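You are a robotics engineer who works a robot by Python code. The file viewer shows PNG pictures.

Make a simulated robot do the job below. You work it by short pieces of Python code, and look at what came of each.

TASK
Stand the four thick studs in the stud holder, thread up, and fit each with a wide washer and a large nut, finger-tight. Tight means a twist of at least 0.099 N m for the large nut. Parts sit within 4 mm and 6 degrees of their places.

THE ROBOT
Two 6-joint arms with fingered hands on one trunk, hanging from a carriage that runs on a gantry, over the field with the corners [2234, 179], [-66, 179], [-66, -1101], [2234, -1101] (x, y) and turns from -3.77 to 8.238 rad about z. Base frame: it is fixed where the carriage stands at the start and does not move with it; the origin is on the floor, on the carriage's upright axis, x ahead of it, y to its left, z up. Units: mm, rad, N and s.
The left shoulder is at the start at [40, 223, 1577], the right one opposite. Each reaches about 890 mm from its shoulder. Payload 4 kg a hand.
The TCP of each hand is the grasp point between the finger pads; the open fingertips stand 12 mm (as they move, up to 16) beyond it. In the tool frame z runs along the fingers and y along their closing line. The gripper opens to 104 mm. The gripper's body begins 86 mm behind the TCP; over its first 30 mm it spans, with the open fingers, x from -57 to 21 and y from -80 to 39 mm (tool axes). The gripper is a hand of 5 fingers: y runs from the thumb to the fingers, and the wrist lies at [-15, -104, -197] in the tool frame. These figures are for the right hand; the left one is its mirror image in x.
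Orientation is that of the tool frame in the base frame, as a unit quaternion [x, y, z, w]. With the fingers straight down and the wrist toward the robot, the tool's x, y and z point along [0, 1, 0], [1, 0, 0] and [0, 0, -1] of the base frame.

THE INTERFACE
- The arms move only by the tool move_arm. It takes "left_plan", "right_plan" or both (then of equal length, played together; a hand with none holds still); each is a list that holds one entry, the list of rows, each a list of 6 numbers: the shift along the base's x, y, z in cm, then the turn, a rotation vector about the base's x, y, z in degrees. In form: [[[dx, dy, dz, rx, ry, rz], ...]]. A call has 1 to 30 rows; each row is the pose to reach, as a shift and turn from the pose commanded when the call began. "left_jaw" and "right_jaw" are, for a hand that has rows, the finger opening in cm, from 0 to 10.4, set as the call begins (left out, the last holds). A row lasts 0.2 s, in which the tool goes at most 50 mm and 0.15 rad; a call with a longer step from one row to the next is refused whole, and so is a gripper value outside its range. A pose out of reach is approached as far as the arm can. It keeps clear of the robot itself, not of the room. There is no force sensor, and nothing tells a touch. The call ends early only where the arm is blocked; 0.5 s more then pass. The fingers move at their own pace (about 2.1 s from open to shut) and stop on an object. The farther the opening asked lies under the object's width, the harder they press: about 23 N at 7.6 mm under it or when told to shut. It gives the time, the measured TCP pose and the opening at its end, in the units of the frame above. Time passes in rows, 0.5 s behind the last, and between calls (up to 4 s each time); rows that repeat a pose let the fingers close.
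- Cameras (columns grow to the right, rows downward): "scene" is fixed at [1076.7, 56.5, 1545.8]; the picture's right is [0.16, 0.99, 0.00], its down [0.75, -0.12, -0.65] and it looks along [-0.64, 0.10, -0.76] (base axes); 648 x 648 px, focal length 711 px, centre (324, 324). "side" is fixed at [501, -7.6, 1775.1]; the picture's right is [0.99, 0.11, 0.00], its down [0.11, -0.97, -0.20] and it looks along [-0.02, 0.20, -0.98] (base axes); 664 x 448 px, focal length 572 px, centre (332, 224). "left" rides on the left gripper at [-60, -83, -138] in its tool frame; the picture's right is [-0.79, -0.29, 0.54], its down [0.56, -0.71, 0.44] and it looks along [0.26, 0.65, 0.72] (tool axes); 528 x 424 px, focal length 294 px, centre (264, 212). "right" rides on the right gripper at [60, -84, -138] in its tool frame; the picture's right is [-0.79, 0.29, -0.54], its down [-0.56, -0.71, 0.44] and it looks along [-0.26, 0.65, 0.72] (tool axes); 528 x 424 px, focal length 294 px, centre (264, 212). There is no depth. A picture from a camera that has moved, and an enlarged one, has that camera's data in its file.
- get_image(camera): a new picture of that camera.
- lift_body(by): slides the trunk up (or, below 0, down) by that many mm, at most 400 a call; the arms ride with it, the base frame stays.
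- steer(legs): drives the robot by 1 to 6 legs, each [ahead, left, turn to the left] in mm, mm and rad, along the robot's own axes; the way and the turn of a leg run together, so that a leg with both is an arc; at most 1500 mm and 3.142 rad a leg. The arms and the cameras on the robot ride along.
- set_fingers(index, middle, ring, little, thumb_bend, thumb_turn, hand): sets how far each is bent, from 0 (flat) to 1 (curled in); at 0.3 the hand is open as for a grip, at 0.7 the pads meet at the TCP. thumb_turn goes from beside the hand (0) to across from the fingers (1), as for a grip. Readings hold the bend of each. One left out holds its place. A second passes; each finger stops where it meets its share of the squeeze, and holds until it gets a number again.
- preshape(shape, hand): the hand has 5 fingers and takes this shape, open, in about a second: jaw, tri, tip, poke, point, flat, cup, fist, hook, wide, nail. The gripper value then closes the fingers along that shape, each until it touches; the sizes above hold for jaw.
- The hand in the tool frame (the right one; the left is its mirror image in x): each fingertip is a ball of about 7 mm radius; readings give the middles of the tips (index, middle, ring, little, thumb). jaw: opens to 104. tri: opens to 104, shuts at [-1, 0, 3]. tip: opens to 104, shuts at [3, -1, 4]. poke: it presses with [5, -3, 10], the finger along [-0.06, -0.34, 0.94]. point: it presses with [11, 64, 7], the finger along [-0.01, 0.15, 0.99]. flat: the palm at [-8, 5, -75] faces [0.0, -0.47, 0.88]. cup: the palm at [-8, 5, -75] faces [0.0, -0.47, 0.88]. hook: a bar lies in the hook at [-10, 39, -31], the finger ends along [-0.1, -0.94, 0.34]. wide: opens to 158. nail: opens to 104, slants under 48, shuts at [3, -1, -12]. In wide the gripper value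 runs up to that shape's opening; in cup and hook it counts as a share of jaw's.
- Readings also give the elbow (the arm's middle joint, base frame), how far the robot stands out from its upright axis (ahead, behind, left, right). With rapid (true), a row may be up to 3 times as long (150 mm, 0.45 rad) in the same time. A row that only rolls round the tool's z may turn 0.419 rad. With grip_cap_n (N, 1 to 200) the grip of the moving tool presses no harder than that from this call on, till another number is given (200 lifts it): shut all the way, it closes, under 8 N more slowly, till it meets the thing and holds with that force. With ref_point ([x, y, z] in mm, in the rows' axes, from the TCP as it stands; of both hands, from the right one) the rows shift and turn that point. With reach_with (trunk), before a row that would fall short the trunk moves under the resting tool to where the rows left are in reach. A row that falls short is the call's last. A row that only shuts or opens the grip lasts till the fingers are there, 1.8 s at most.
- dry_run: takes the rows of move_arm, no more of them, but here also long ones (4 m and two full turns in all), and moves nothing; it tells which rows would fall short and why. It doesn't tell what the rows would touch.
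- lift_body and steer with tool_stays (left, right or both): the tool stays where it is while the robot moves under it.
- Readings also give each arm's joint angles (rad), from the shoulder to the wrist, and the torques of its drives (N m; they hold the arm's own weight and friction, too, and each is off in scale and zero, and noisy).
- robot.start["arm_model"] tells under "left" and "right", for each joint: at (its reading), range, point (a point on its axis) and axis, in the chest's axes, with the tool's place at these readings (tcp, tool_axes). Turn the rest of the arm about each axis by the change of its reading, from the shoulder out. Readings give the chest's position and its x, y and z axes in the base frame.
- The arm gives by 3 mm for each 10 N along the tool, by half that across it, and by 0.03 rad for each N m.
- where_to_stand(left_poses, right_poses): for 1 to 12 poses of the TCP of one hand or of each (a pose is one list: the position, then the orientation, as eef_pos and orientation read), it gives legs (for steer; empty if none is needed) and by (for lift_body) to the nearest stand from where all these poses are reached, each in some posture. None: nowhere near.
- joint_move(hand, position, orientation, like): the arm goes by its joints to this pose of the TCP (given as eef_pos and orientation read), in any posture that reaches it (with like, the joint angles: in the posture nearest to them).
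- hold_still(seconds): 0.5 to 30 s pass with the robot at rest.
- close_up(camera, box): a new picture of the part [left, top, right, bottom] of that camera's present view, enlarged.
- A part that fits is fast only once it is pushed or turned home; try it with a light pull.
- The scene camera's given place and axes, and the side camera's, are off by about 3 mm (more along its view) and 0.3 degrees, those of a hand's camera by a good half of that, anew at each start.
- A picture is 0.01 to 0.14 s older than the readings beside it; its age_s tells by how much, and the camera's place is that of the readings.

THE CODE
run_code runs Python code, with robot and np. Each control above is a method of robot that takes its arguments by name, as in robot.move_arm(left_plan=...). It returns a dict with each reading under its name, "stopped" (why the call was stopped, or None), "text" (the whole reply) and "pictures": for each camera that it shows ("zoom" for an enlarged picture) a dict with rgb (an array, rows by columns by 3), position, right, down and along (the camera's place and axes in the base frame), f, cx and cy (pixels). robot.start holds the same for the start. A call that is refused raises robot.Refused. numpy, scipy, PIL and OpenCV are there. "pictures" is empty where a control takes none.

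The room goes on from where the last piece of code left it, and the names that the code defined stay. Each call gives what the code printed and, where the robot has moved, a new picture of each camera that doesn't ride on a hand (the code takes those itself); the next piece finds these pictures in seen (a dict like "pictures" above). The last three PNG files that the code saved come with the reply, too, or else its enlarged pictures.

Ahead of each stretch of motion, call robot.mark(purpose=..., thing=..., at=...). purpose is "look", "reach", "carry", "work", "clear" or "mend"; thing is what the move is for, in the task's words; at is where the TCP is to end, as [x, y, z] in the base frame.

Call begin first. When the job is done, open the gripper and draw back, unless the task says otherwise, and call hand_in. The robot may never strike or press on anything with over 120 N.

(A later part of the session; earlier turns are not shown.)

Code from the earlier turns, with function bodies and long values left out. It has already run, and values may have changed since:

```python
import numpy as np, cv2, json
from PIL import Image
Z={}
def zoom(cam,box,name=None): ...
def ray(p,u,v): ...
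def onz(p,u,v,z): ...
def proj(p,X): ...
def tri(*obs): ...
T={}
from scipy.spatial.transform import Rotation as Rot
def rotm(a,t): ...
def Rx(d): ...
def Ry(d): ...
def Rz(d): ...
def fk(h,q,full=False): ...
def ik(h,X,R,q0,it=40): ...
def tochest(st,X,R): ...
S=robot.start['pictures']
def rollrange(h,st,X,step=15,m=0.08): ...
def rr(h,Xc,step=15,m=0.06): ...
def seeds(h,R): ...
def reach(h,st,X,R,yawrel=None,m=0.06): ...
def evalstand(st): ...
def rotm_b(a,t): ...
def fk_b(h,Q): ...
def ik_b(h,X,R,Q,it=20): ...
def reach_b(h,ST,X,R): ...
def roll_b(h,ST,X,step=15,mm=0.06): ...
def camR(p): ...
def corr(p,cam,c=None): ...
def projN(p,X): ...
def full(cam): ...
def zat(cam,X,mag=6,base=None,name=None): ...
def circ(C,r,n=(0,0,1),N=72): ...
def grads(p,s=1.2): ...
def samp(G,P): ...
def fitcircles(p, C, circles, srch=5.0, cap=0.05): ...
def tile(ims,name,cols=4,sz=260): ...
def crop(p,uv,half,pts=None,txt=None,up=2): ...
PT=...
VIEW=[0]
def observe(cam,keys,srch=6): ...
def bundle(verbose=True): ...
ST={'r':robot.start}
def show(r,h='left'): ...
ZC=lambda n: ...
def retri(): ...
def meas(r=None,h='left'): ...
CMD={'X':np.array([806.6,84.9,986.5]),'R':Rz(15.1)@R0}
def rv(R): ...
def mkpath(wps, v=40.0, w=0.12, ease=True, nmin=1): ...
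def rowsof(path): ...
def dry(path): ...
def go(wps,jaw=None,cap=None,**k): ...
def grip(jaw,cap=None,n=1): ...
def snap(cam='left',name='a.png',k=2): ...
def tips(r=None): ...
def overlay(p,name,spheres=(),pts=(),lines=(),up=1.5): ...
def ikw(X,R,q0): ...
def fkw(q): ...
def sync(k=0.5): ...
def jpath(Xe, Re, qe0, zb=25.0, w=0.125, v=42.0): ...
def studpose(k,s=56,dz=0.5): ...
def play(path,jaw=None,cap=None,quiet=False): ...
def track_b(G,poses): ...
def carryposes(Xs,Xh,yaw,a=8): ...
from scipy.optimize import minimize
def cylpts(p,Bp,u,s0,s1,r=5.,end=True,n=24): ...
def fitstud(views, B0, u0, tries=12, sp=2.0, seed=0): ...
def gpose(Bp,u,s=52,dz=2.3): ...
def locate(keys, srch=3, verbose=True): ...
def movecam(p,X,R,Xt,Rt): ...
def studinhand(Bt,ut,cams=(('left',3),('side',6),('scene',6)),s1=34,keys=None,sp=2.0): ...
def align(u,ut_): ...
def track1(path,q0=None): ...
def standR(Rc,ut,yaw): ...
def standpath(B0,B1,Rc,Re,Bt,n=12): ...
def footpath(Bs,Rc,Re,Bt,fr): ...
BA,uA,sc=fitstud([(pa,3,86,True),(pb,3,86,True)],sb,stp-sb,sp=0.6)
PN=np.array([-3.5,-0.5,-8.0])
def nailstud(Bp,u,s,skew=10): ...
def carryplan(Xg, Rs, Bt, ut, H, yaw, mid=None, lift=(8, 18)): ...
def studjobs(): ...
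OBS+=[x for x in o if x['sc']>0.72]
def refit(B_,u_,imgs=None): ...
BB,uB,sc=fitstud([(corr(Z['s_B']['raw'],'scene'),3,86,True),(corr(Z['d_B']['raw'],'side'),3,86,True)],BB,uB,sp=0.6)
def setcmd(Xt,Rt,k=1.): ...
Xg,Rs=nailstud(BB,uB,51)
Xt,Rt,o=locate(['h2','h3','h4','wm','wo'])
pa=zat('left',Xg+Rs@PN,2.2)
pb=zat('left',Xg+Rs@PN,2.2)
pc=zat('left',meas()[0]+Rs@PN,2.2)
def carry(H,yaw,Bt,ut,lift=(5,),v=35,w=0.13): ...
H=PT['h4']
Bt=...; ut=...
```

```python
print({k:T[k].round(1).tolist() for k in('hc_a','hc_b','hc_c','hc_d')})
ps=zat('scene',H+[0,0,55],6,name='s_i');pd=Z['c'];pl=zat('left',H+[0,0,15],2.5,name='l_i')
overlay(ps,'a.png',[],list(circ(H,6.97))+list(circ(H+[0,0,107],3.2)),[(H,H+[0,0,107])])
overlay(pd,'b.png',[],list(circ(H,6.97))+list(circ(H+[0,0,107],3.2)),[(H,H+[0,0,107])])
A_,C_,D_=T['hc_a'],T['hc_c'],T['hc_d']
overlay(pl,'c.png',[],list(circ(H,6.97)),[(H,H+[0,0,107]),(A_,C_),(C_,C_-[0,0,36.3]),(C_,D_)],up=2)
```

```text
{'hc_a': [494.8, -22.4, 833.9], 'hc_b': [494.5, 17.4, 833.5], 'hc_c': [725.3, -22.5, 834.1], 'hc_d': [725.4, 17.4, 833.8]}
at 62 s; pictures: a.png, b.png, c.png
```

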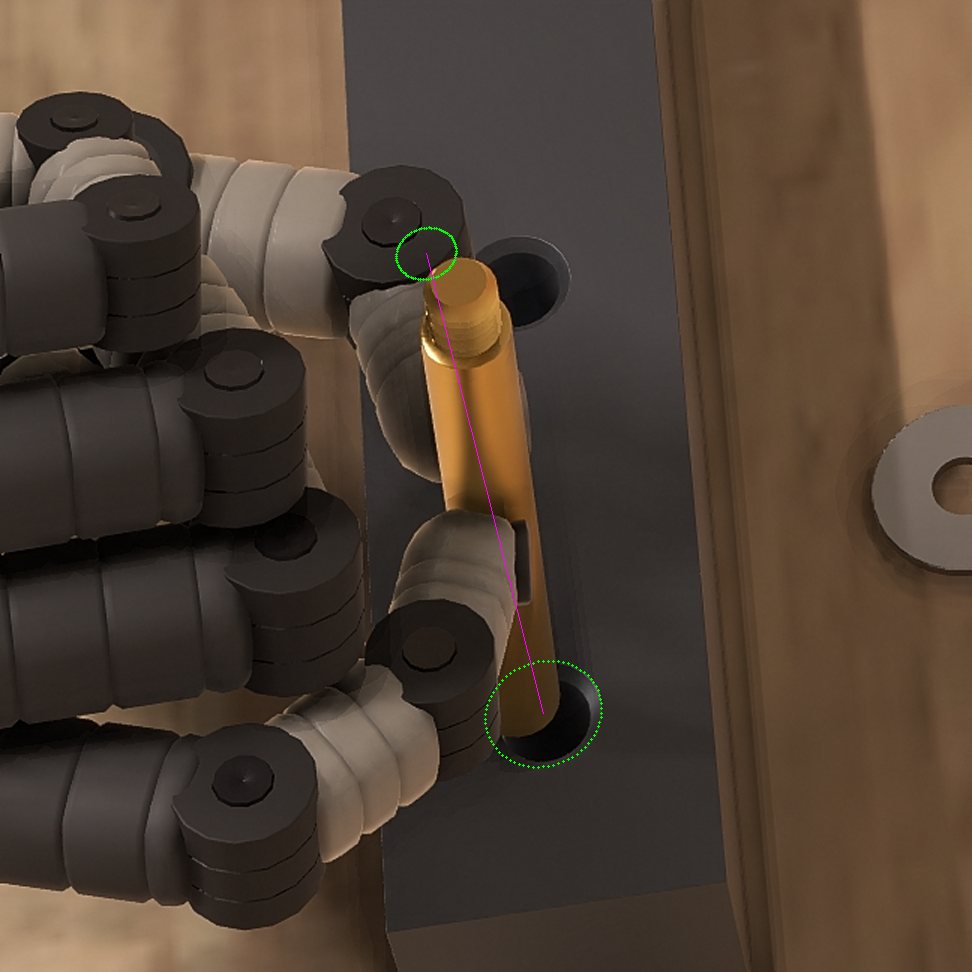

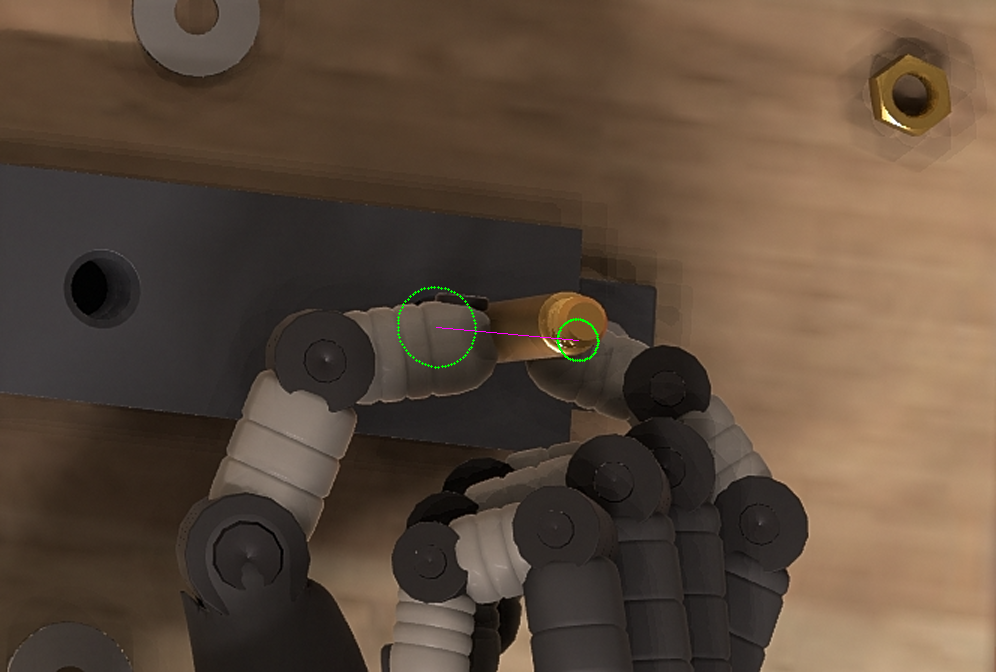

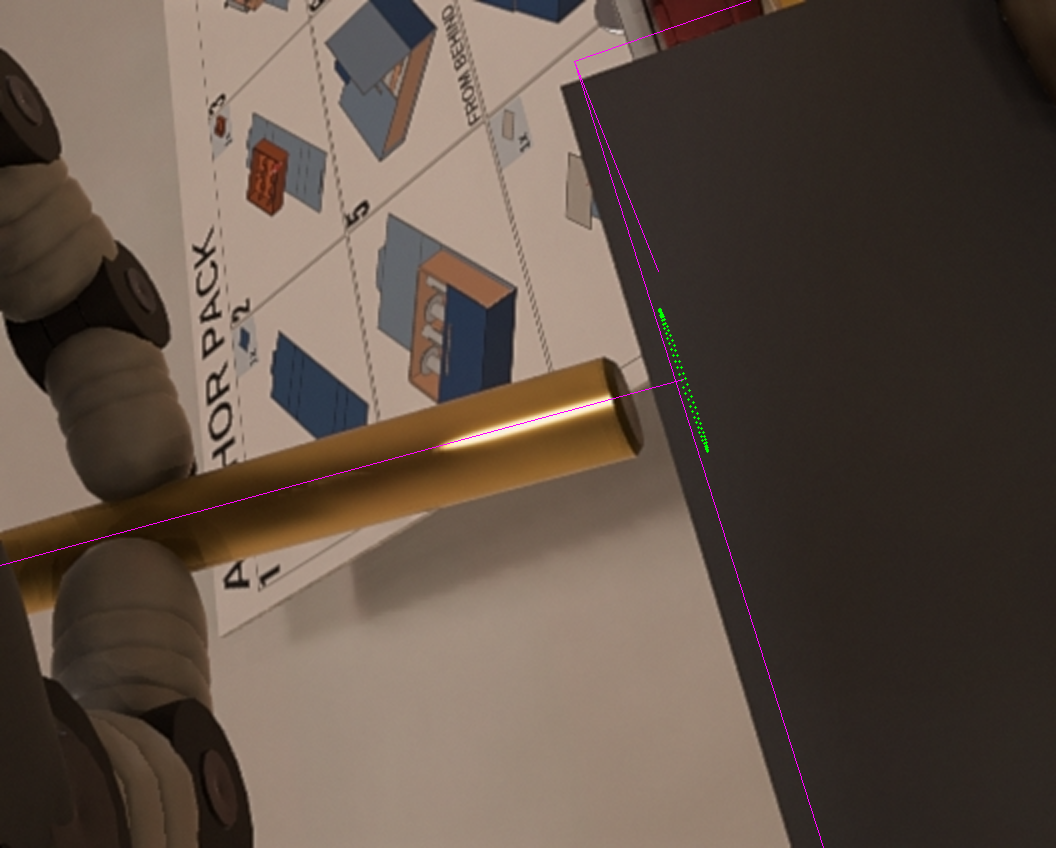

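```python
def addobs(k,p,cam,uv,view,sig=0.2):
    raw={a:b for a,b in p.get('raw',p).items() if a!='rgb'};OBS.append(dict(cam=cam,view=view,k=k,uv=np.array(uv,float),p=raw,sc=1,sig=sig))
PT['hc']=T['hc_c'].copy()
addobs('hc',Z['s_h2'],'scene',(150,429),1);addobs('hc',Z['d_h2'],'side',(469,202),2)
VIEW[0]+=1;addobs('hc',pl,'left',(561.5/2,86/2),VIEW[0])
bundle();retri();H=PT['h4']
rc=lambda p:corr(p['raw'],p['cam'])
ps,pd,pl=rc(ps),rc(pd),rc(pl)
top,e=tri((ps,461/1.5,281/1.5),(pd,586/1.5,320/1.5));print('top',top-H,e)
# shift the hand camera so that the corner falls where it is seen
o_,d_=ray(pl,561.5/2,86/2);w=PT['hc']-o_;sh=w-d_*(w@d_);print('hand cam shift',sh)
pl2=dict(pl);pl2['position']=pl['position']+sh
Bp,u,sc=fitstud([(pl2,3,40,True),(ps,58,86,False),(ps,1,9,True),(pd,68,86,False)],H+[-1,-2,6],top-(H+[-1,-2,6]),sp=1.2)
print('foot',Bp-H,'dir',u*100,'top',Bp+100*u-H,sc)
```

```text
scene [0.26, 0.17, 0.13] [ 1.5 -2.2  5.4]
side [0.04, 0.09, 0.09] [ 1.4 -1.2 -1.3]
left [0.0, -0.21, -0.07] [ 0.9 -1.4 -0.5]
right [-0.14, 0.06, -0.02] [ 0.7  1.7 -2. ]
h1 [519.1  -2.5 835.8] +- [0.7 0.6 0.6]
h2 [579.3  -2.4 835.8] +- [0.7 0.6 0.6]
h3 [639.4  -2.4 835.8] +- [0.7 0.6 0.6]
h4 [699.4  -2.4 835.8] +- [0.7 0.6 0.6]
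hc [724.4 -22.2 835.7] +- [0.7 0.7 0.6]
wf [733.3 276.1 801.5] +- [0.9 0.8 0.6]
wm [657.9  50.3 801.5] +- [0.7 0.6 0.6]
wo [644.4 -74.3 801.5] +- [0.7 0.6 0.6]
wr [664.6 143.8 815.4] +- [0.7 0.7 0.6]
worst [(0.09, 'left', 8, 'h3'), (0.09, 'left', 10, 'wm'), (0.09, 'side', 2, 'hc'), (0.12, 'left', 8, 'wr'), (0.12, 'scene', 1, 'hc')] cost 11.977446348956818
top [  1.9   3.2 103.3] [0.03, 0.03]
hand cam shift [ 0.2 -0.1 -0. ]
foot [-0.4 -2.5  3.4] dir [ 1.6  5.5 99.8] top [  1.2   3.  103.2] 0.7091812090442751
at 62 s; pictures: none, as the robot has not moved
```

```python
def relmove(Bp,u,Bgoal,ugoal=(0,0,1),Xnow=None):
    # the commanded pose that takes a held thing from (Bp,u) to (Bgoal,ugoal)
    Xn=meas()[0] if Xnow is None else Xnow
    dR=align(u,ugoal);return CMD['X']+(np.array(Bgoal)+dR@(Xn-Bp)-Xn),dR@CMD['R']
Bp=Bp+[0.1,0,0];u=(top-Bp)/np.linalg.norm(top-Bp)
X1,R1=relmove(Bp,u,H+[0,0,1.5]);print(X1-CMD['X'])
go([(X1,R1)],v=3,w=0.04)
def cornercam(pl,srch=3.5):
    # shift the hand camera so that the holder's near top edge and far upright edge fall where they are seen
    C=PT['hc'];ex=(PT['h1']-PT['h4']);ex/=np.linalg.norm(ex)
    L=[C+ex*np.linspace(1,70,40)[:,None],C+np.array([0,0,-1.])*np.linspace(1,25,20)[:,None]]
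    gx,gy=grads(pl,1.5);v=C-pl['position'];v/=np.linalg.norm(v);a=np.cross(v,[0,0,1.]);a/=np.linalg.norm(a);b=np.cross(v,a);best=(-1,None);c0=np.zeros(2)
    for rad,stp_ in((srch,0.25),(0.3,0.05)):
        for i in np.arange(-rad,rad+.01,stp_):
            for j in np.arange(-rad,rad+.01,stp_):
                sh=a*(c0[0]+i)+b*(c0[1]+j);sc=0
                for l in L:
                    P=projN(pl,l-sh);t=P[-1]-P[0];t/=np.linalg.norm(t);ok=(P[:,0]>2)&(P[:,0]<525)&(P[:,1]>2)&(P[:,1]<421)
                    if ok.sum()>3: sc+=np.tanh(np.linalg.norm(samp(gx,P[ok])*t[1]-samp(gy,P[ok])*t[0],axis=-1)/0.25).mean()
                if sc>best[0]: best=(sc,sh,c0+[i,j])
        c0=best[2]
    q=dict(pl);q['position']=pl['position']+best[1];return q,best[1],best[0]
pl=zat('left',H+[0,0,10],2.2);pl2,sh,sc=cornercam(pl);print(sh,sc)
ps=zat('scene',H+[0,0,55],6);pd=zat('side',H+[0,0,55],6)
Bp,u,sc=fitstud([(pl2,3,40,True),(ps,58,86,False),(ps,1,9,True),(pd,68,86,False)],H+[0,0,1.5],[0,0,1],sp=1.2)
print('foot',Bp-H,'dir',u*100,'top',Bp+100*u-H,sc)
overlay(ps,'a.png',[],list(circ(H,6.97))+list(circ(Bp+u*100,3.2,u)),[(H,H+[0,0,101.5])])
overlay(pd,'b.png',[],list(circ(H,6.97))+list(circ(Bp+u*100,3.2,u)),[(H,H+[0,0,101.5])])
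```

```text
[-0.9 -0.7 -1.2]
t 63.0 pos [700.2   6.6 894.9] err [-0.9 -0.1  0.3] rot err [-0.19, -0.05, -0.04] w 5.6 J [0.047, 0.061, 0.0, 1.23, -2.07, -0.73, 0.871] chest z 1297.9
[ 1.  -0.9  0.2] 1.6327951204138031
foot [-0.6 -0.3  3.7] dir [  0.8   0.3 100. ] top [  0.3  -0.  103.7] 0.7292999078690697
at 63 s; pictures: scene, side, a.png, b.png
```

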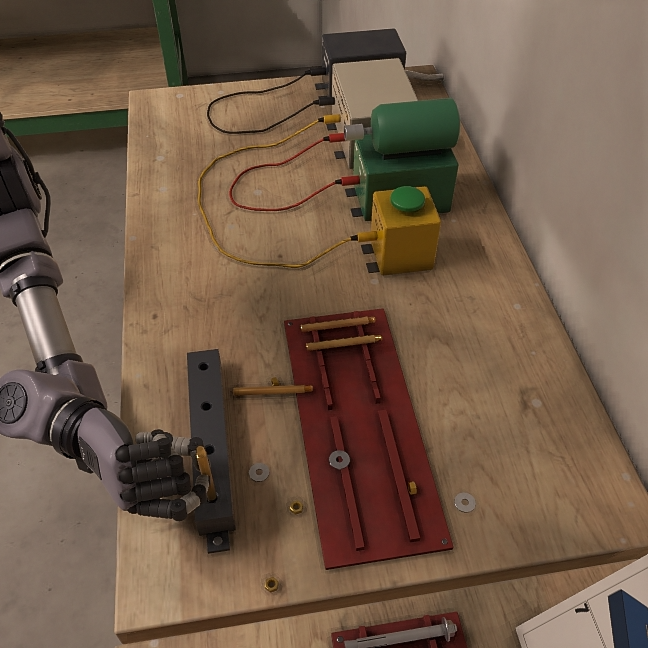

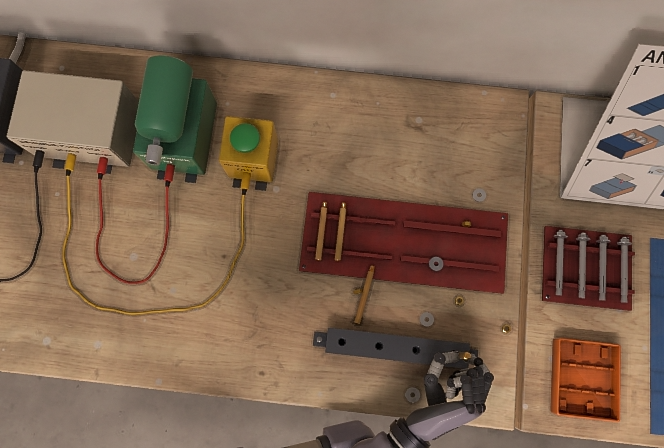

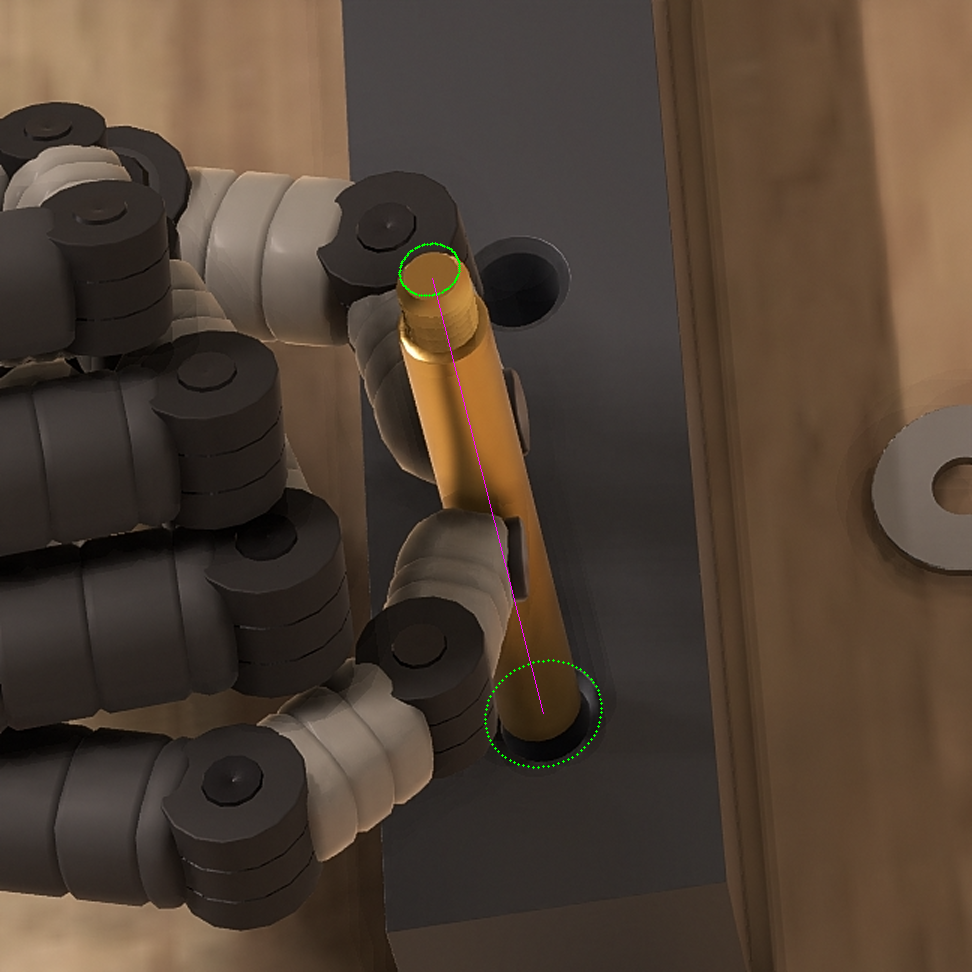

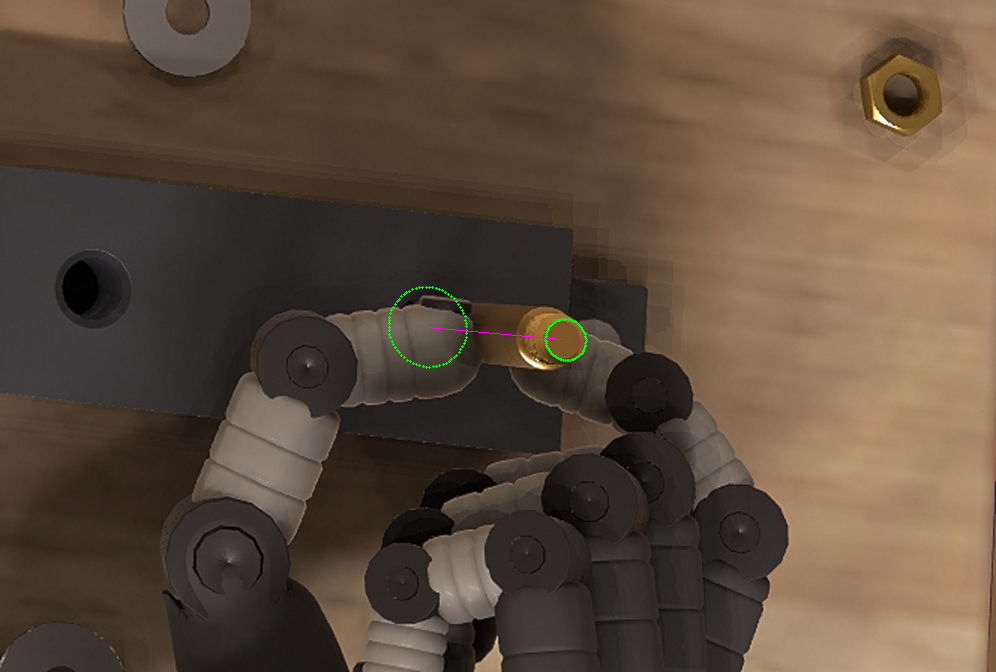

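```python
CAMB=np.array([[-0.79,-0.29,0.54],[0.56,-0.71,0.44],[0.26,0.65,0.72]])
def camcorners(X,R):
    return np.array([X+R@(np.array([-60,-83,-138.])+np.array([a,b,c])@CAMB) for a in(-13,13) for b in(-13,13) for c in(0,-30)])
print('bench edge',onz(corr(S['side'],'side'),520,430,799.5),onz(corr(S['side'],'side'),100,382,799.5))
cc=camcorners(CMD['X']-[0,0,24],CMD['R']);print(cc)
if all((c[2]>804) or (c[1]<-110) for c in cc):
    X0=CMD['X']+[0.4,0.2,0]
    play([(X0-[0,0,d],CMD['R']) for d in(3,6,10,15,20,24)]);print(ST['r']['left_fingertips'])
    ps=zat('scene',H+[0,0,45],6);pd=zat('side',H+[0,0,45],6)
    overlay(ps,'a.png',[],list(circ(H,6.97))+list(circ(H+[0,0,79.5],3.2)),[(H,H+[0,0,79.5])]);snap(name='b.png')
```

```text
bench edge [ 822.  -109.8  799.5] [ 130.1 -110.3  799.5]
[[ 641.4 -144.3  803.6]
 [ 623.6 -165.6  791.7]
 [ 620.3 -131.3  811.9]
 [ 602.5 -152.6  800. ]
 [ 640.5 -131.2  781.1]
 [ 622.8 -152.5  769.2]
 [ 619.4 -118.3  789.4]
 [ 601.7 -139.5  777.6]]
t 64.5 pos [702.1   7.8 871.3] err [0.6 0.9 0.7] rot err [-0.3, 0.07, -0.06] w 5.5 J [0.072, 0.065, 0.0, 1.133, -2.138, -0.764, 0.967] chest z 1297.9
[[-6.9, 7.3, -12.5], [10.4, -3.1, -56.9], [26.9, -5.5, -64.5], [43.1, -8.3, -68.8], [-0.6, -11.3, -12.6]]
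at 65 s; pictures: scene, side, a.png, b.png
```

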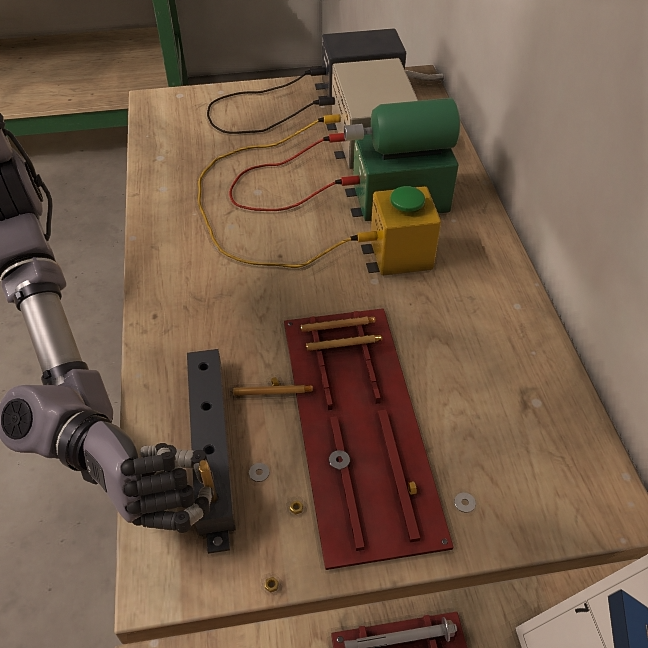

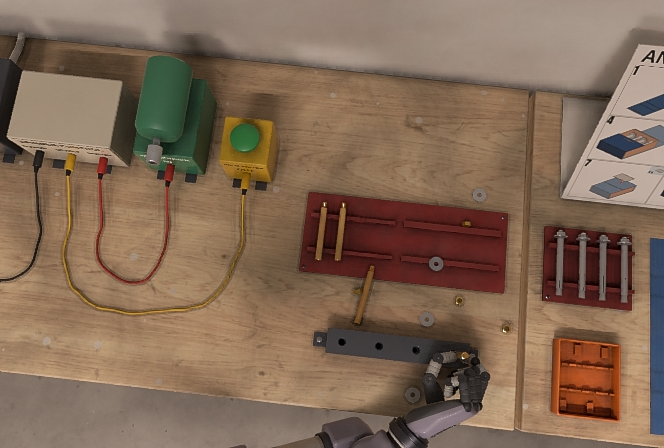

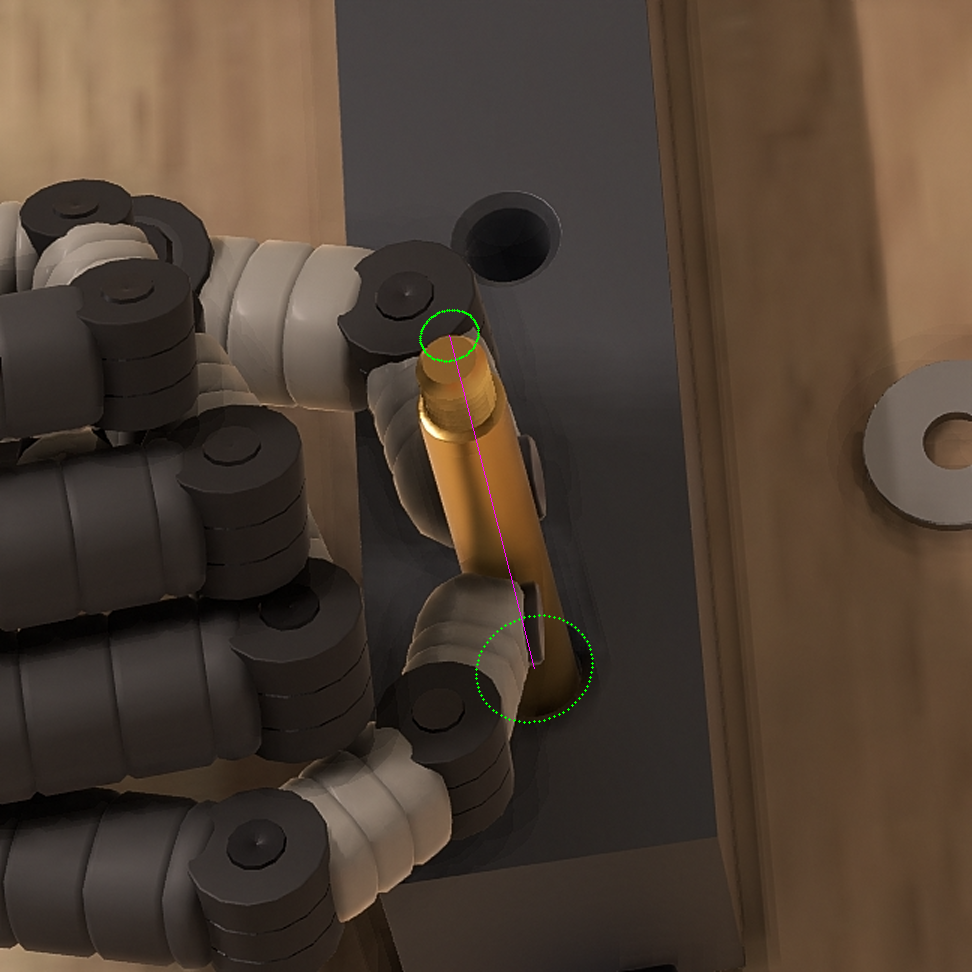

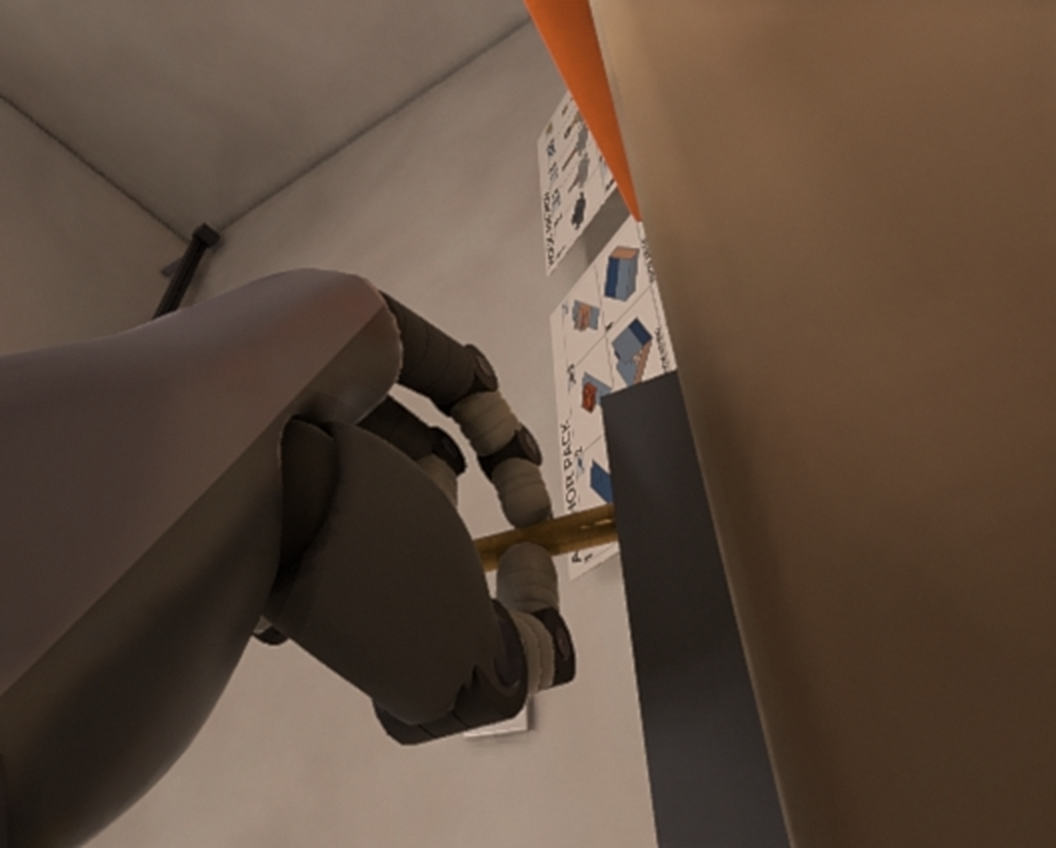

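```python
X0=CMD['X']+[-1.2,-0.2,0]
robot.mark(purpose='work',thing='thick stud',at=(X0-[0,0,12]).tolist())
play([(X0-[0,0,d],CMD['R']) for d in(4,8,12)]);print(ST['r']['left_fingertips'])
def fittop(H,z0=70,srch=4,show=True):
    ps=zat('scene',H+[0,0,z0],6);pd=zat('side',H+[0,0,z0],6);best=None
    Gs=[grads(p,1.0) for p in(ps,pd)]
    def sc(C):
        s=0
        for p,(gx,gy) in zip((ps,pd),Gs):
            v=C-p['position'];v[2]=0;v/=np.linalg.norm(v)
            for dz,r,w in((0,3.05,1),(-10,5.0,1)):
                Q=circ(C+[0,0,dz],r,N=40);P=projN(p,Q);t=np.roll(P,-1,0)-np.roll(P,1,0);t/=np.linalg.norm(t,axis=1)[:,None]
                e=np.tanh(np.linalg.norm(samp(gx,P)*t[:,1:2]-samp(gy,P)*t[:,0:1],axis=-1)/0.08)
                s+=w*(e.mean() if dz==0 else e[(Q-C)@v<1.5].mean())
        return s
    c=[H+[x,y,z0+z] for x in(-1.5,0,1.5) for y in(-1.5,0,1.5) for z in np.arange(-srch,srch+.1,1)]
    c=sorted(c,key=lambda C:-sc(C))[:4]
    rs=[minimize(lambda C:-sc(C),C,method='Nelder-Mead',options=dict(initial_simplex=np.vstack([C,C+0.5*np.eye(3)]),xatol=0.02)) for C in c]
    s=min(rs,key=lambda r:r.fun);C=s.x
    if show: tile([crop(p,proj(p,C-[0,0,5]),p['f']/((C-p['position'])@p['along'])*16,projN(p,np.vstack([circ(C,3.05,N=24),circ(C-[0,0,10],5,N=24)])),up=3) for p in(ps,pd)],'top.png',cols=2,sz=400)
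    return C,-s.fun/4
C,sc=fittop(H,69,8);print(C-H,sc);snap(name='b.png')
```

```text
t 65.5 pos [698.9   7.6 861. ] err [-1.4  0.9  2.4] rot err [-0.26, -0.22, 0.01] w 5.5 J [0.075, 0.068, 0.0, 1.094, -2.164, -0.784, 1.012] chest z 1298.0
[[-6.9, 7.3, -12.5], [10.4, -3.1, -56.9], [26.9, -5.5, -64.5], [43.1, -8.3, -68.8], [-0.6, -11.3, -12.6]]
[-1.4  2.2 70.3] 0.8733589336748612
at 66 s; pictures: scene, side, top.png, b.png
```

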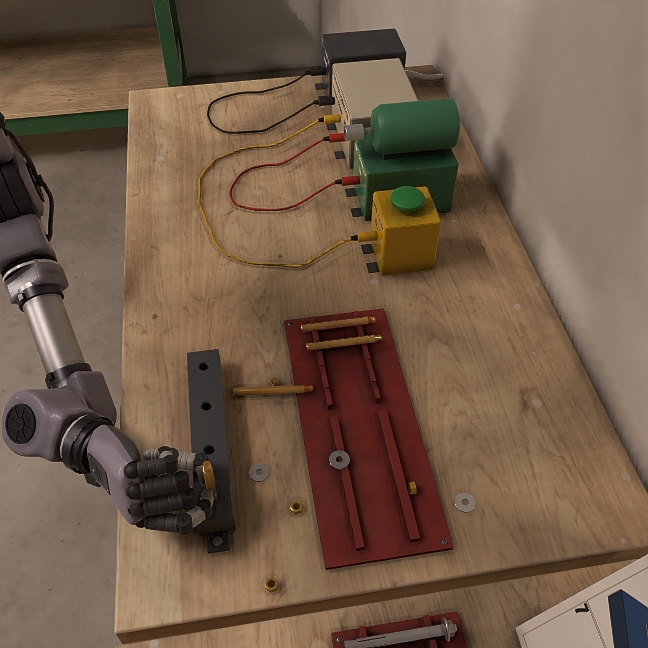

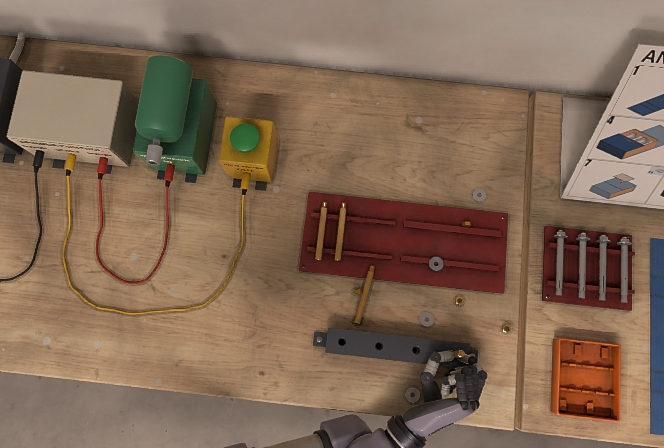

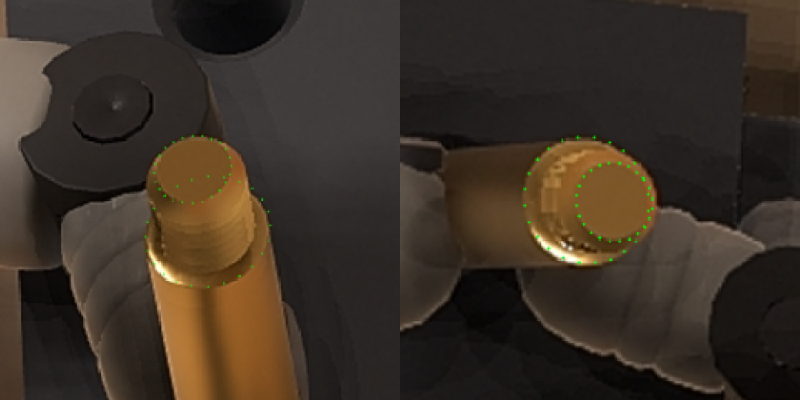

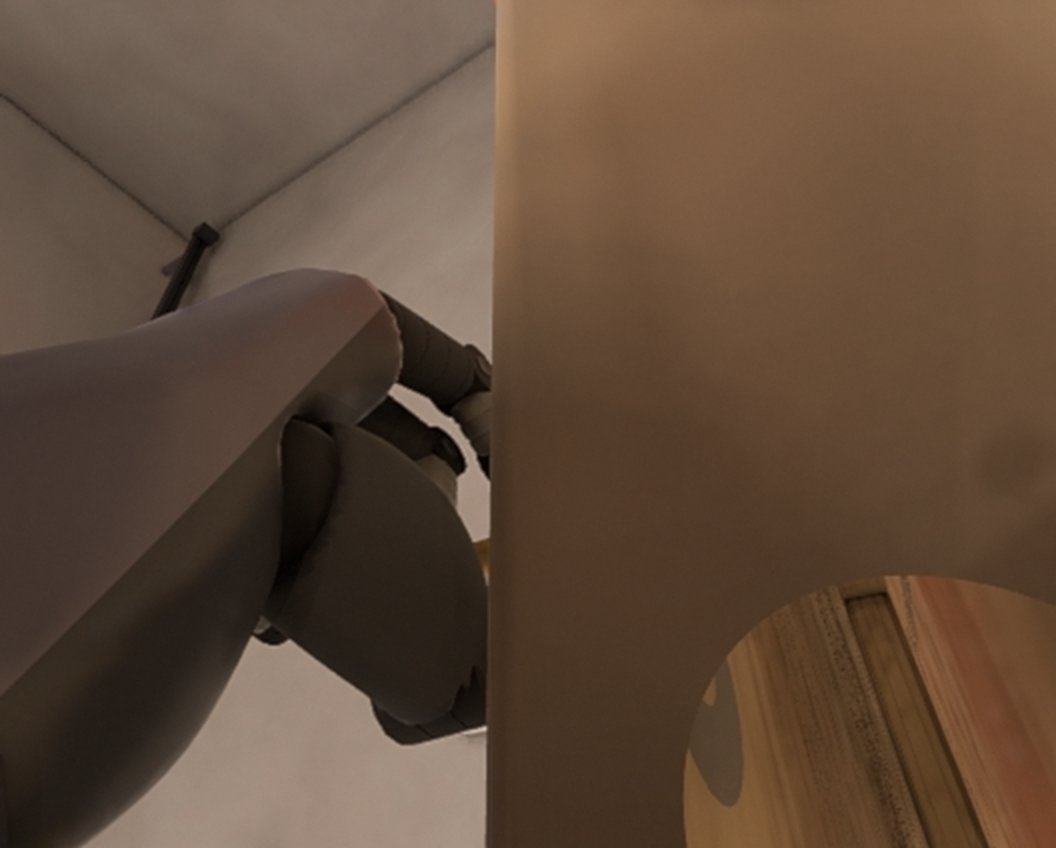

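```python
play([(CMD['X']+[0.5,-0.8,d],CMD['R']) for d in(4,8)]);print(ST['r']['left_fingertips'])
C,sc=fittop(H,73,6);print(C-H,sc)
```

```text
t 66.3 pos [700.5   6.  867.2] err [-0.3  0.1  0.6] rot err [-0.3, 0.07, -0.06] w 5.0 J [0.068, 0.065, 0.0, 1.126, -2.143, -0.768, 0.977] chest z 1297.9
[[-6.9, 7.3, -12.5], [10.4, -3.1, -56.9], [26.9, -5.5, -64.5], [43.1, -8.3, -68.8], [-0.6, -11.3, -12.6]]
[-0.9  0.6 76.5] 0.917234227311472
at 66 s; pictures: scene, side, top.png
```

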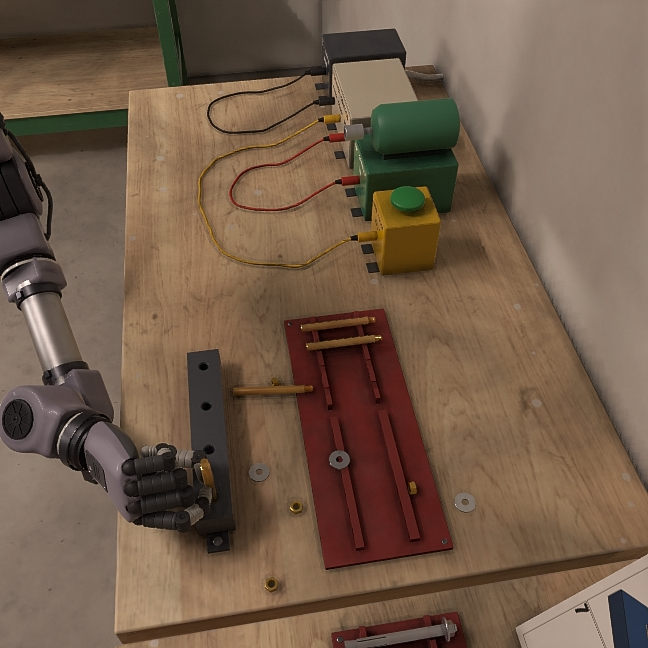

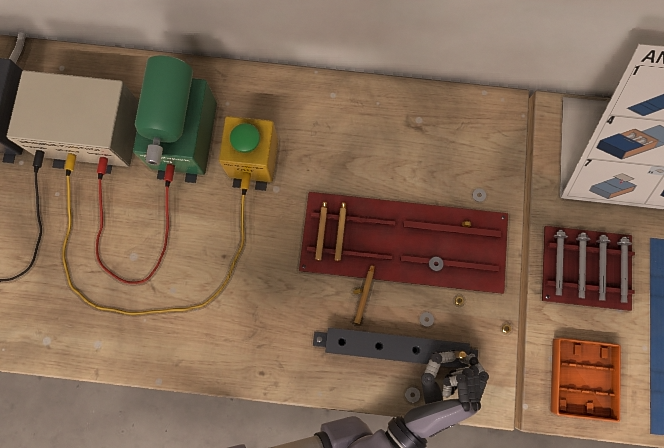

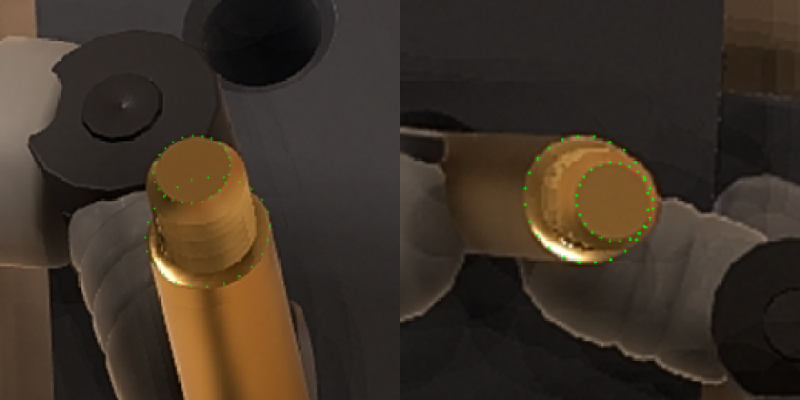

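```python
robot.mark(purpose='clear',thing='thick stud',at=(CMD['X']+[0,-25,10]).tolist())
play([(CMD['X']-[0,0,5],CMD['R'])])
grip(22,cap=5);print(ST['r']['left_fingertips'])
C,sc=fittop(H,68,6);print(C-H,sc)
p=zat('side',H,6,name='a')
```

```text
t 66.8 pos [700.1   4.1 864.9] err [-0.7 -1.8  3.3] rot err [-0.3, 0.07, -0.06] w 5.0 J [0.077, 0.065, 0.0, 1.103, -2.159, -0.778, 0.997] chest z 1297.9
t 68.4 pos [700.2   4.2 865. ] err [-0.6 -1.7  3.4] rot err [-0.36, 0.02, -0.01] w 22.2 J [0.077, 0.065, 0.0, 1.103, -2.157, -0.778, 0.997] chest z 1297.9
[[-6.4, 17.4, -12.5], [10.0, -4.1, -49.1], [26.1, -7.4, -55.5], [42.0, -10.0, -61.4], [0.1, -18.9, -12.6]]
[ 0.2 -0.5 70.2] 0.9142969558599844
at 68 s; pictures: scene, side, top.png, a.png
```

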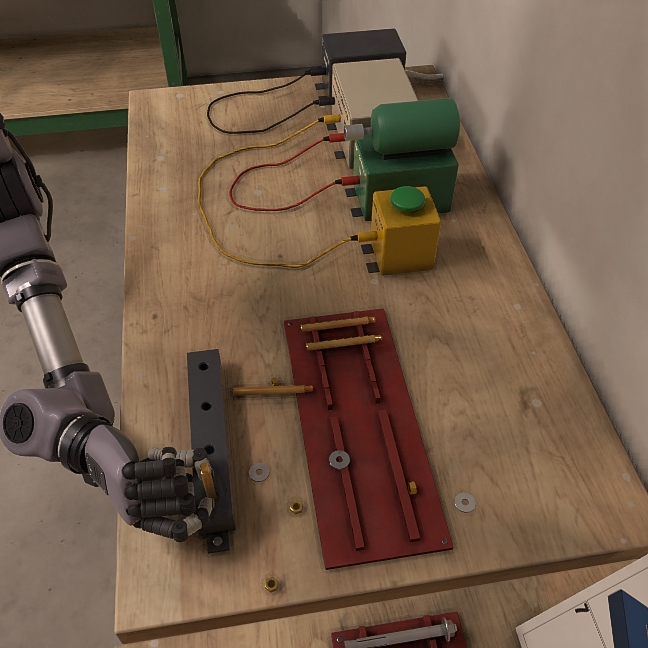

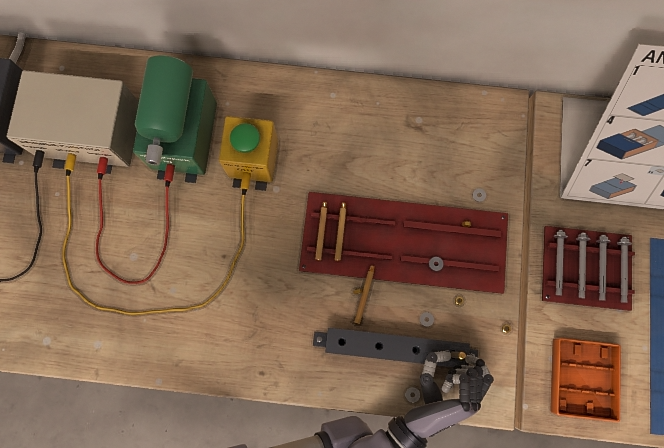

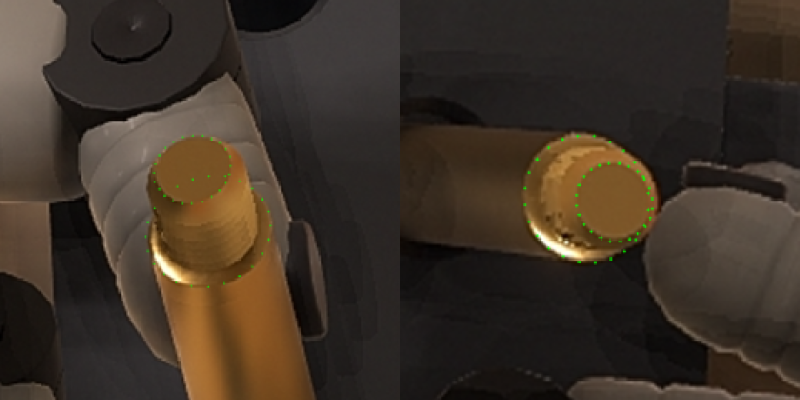

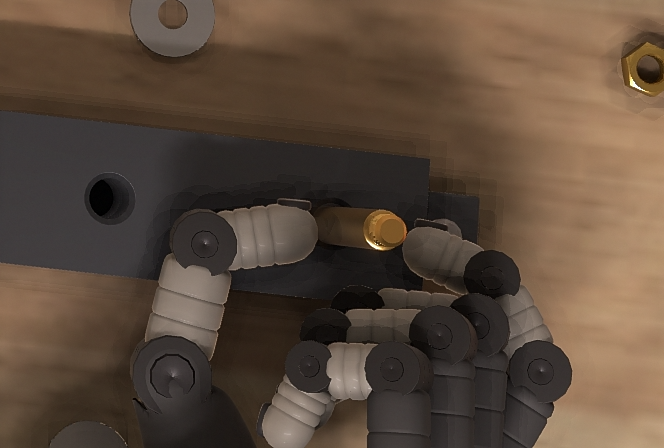

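```python
ZT=PT['wm'][2]-2;TOP={'h4':C.copy()}
BA,uA,sc=fitstud([(corr(Z['s_drop']['raw'],'scene'),3,86,True),(corr(Z['d_drop']['raw'],'side'),3,86,True)],BA+[-1,-1,1],uA,sp=0.6);print(BA,uA*100,ZT)
NC=tri((rc(Z['s_drop']),324,193),(rc(Z['d_drop']),220,194))[0];print(NC)
PN=np.array([-3.5,-0.5,-9.5])
def slerpR(Ra,Rb,f): return Rot.from_rotvec(f*rv(Rb@Ra.T)).as_matrix()@Ra
Xa,Rs=nailstud(BA,uA,31,skew=13);Xa[2]=max(Xa[2],ZT-2.7+1.5);print(Xa,'thumb',Xa+Rs@[0,-16.7,-12.5])
Xg,Rs=nailstud(BA,uA,48,skew=13);print(Xg,'thumb',Xg+Rs@[0,-16.7,-12.5])
Rc=CMD['R'];X0=CMD['X']
robot.mark(purpose='mend',thing='thick stud',at=Xg.tolist())
path=mkpath([(X0+[0,-20,8],Rc),(np.array([650,-14,885.]),slerpR(Rc,Rs,0.15)),(np.array([580,25,875.]),slerpR(Rc,Rs,0.65)),(Xa+[0,0,45],Rs),(Xa+[0,0,28],Rs)],v=35)
m,Q=track1(path+[(Xa,Rs),(Xg,Rs)]);print(len(path),m)
print('lowest camera corner',[ (int(c[1]),int(c[2])) for c in [camcorners(x,R)[camcorners(x,R)[:,2].argmin()] for x,R in path]])
dry(path)
```

```text
[541.7  31.1 804.7] [16.4 98.4  7.5] 799.5153012698722
[537.4  83.5 807.6]
[547.   65.1 798.3] thumb [530.4  64.  810.8]
[549.8  81.8 798.8] thumb [533.2  80.8 811.3]
15 0.2106316860362466
lowest camera corner [(-170, 767), (-182, 794), (-190, 824), (-188, 845), (-185, 866), (-155, 884), (-130, 902), (-119, 918), (-106, 934), (-89, 945), (-70, 953), (-49, 960), (-26, 965), (-3, 967), (-3, 951)]
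DRY every row is in reach
left fingertips at the last pose, as now bent (base frame): [[564.0, 59.0, 839.0], [542.0, 75.0, 875.0], [538.0, 91.0, 883.0], [534.0, 106.0, 889.0], [528.0, 64.0, 840.0]]
at 68 s; pictures: scene, side, fit.png
```

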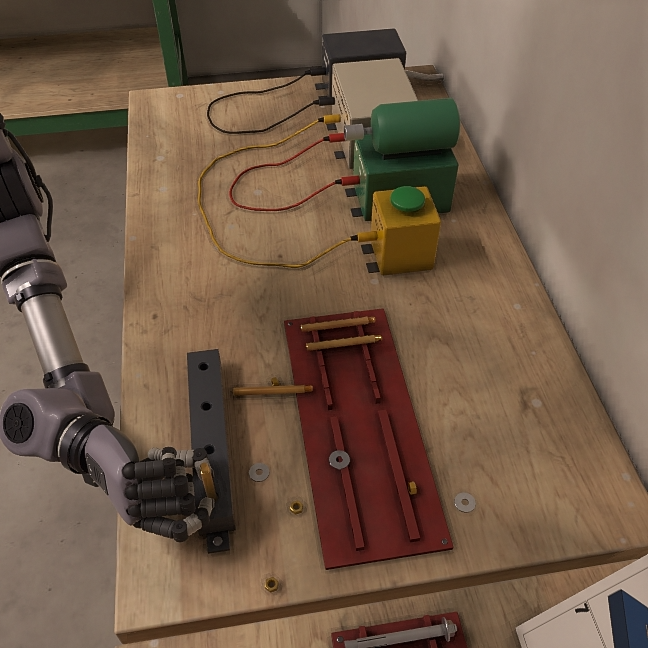

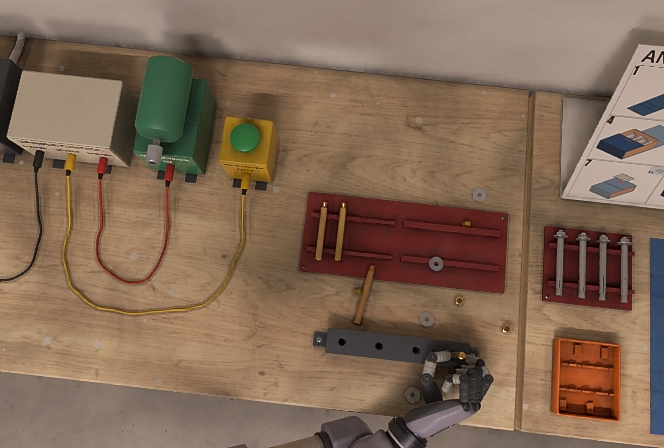

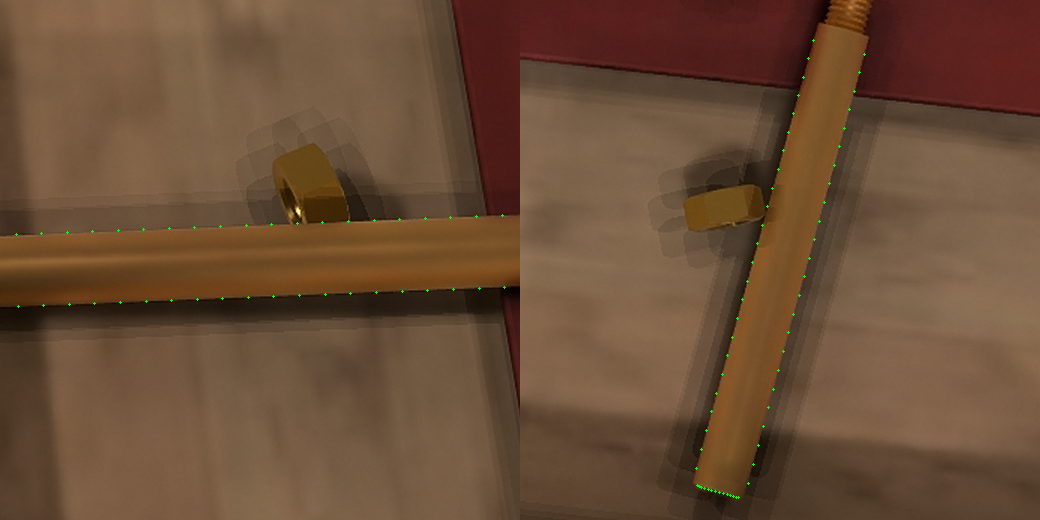

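```python
play(path,jaw=18,cap=5)
Xt,Rt,o=locate(['h1','h2','h3','wm','wr']);print(Xt-CMD['X'],np.degrees(rv(Rt@CMD['R'].T)))
setcmd(Xt,Rt,0.6)
go([(Xa+[1,0,0],Rs)],v=11)
Xt,Rt,o=locate(['h1','h2','h3','wm','wr']);print('true - goal',Xt-Xa,'stud in tool',Rt.T@(BA+31*uA-Xt),ST['r']['left_fingertips'])
overlay(zat('left',Xa+Rs@PN,2.2),'b.png',[(t,7) for t in tips()],[meas()[0]],up=2);zat('side',Xa,6,name='c')
```

```text
t 71.9 pos [548.1  64.9 827.3] err [ 1.1 -0.2  1. ] rot err [-0.24, -0.09, -0.28] w 16.6 J [-0.291, 0.876, 0.0, 1.847, 0.834, -0.815, 0.002] chest z 1297.9
located with ['h1', 'h2', 'wm'] shift [-0.3 -1.5  0.4] turn [-0.02, -0.01, -0.02] cost 2.5
[ 0.8 -1.7  1.4] [-0.3 -0.1 -0.3]
t 73.2 pos [548.   65.9 797.9] err [-0.   0.8 -0.4] rot err [-0.16, -0.0, -0.28] w 16.6 J [-0.25, 0.784, 0.0, 1.763, 0.822, -0.817, -0.101] chest z 1297.9
located with ['h1', 'h2', 'wm'] shift [0.9 0.1 1.8] turn [-0.02, -0.07, -0.06] cost 3.8
true - goal [1.9 0.9 1.4] stud in tool [-4.4 -2.4 -7.3] [[-7.2, 14.7, -11.9], [10.6, -3.7, -47.1], [26.1, -7.4, -55.5], [42.5, -10.2, -60.5], [-1.1, -17.8, -12.2]]
at 73 s; pictures: scene, side, b.png, c.png
```

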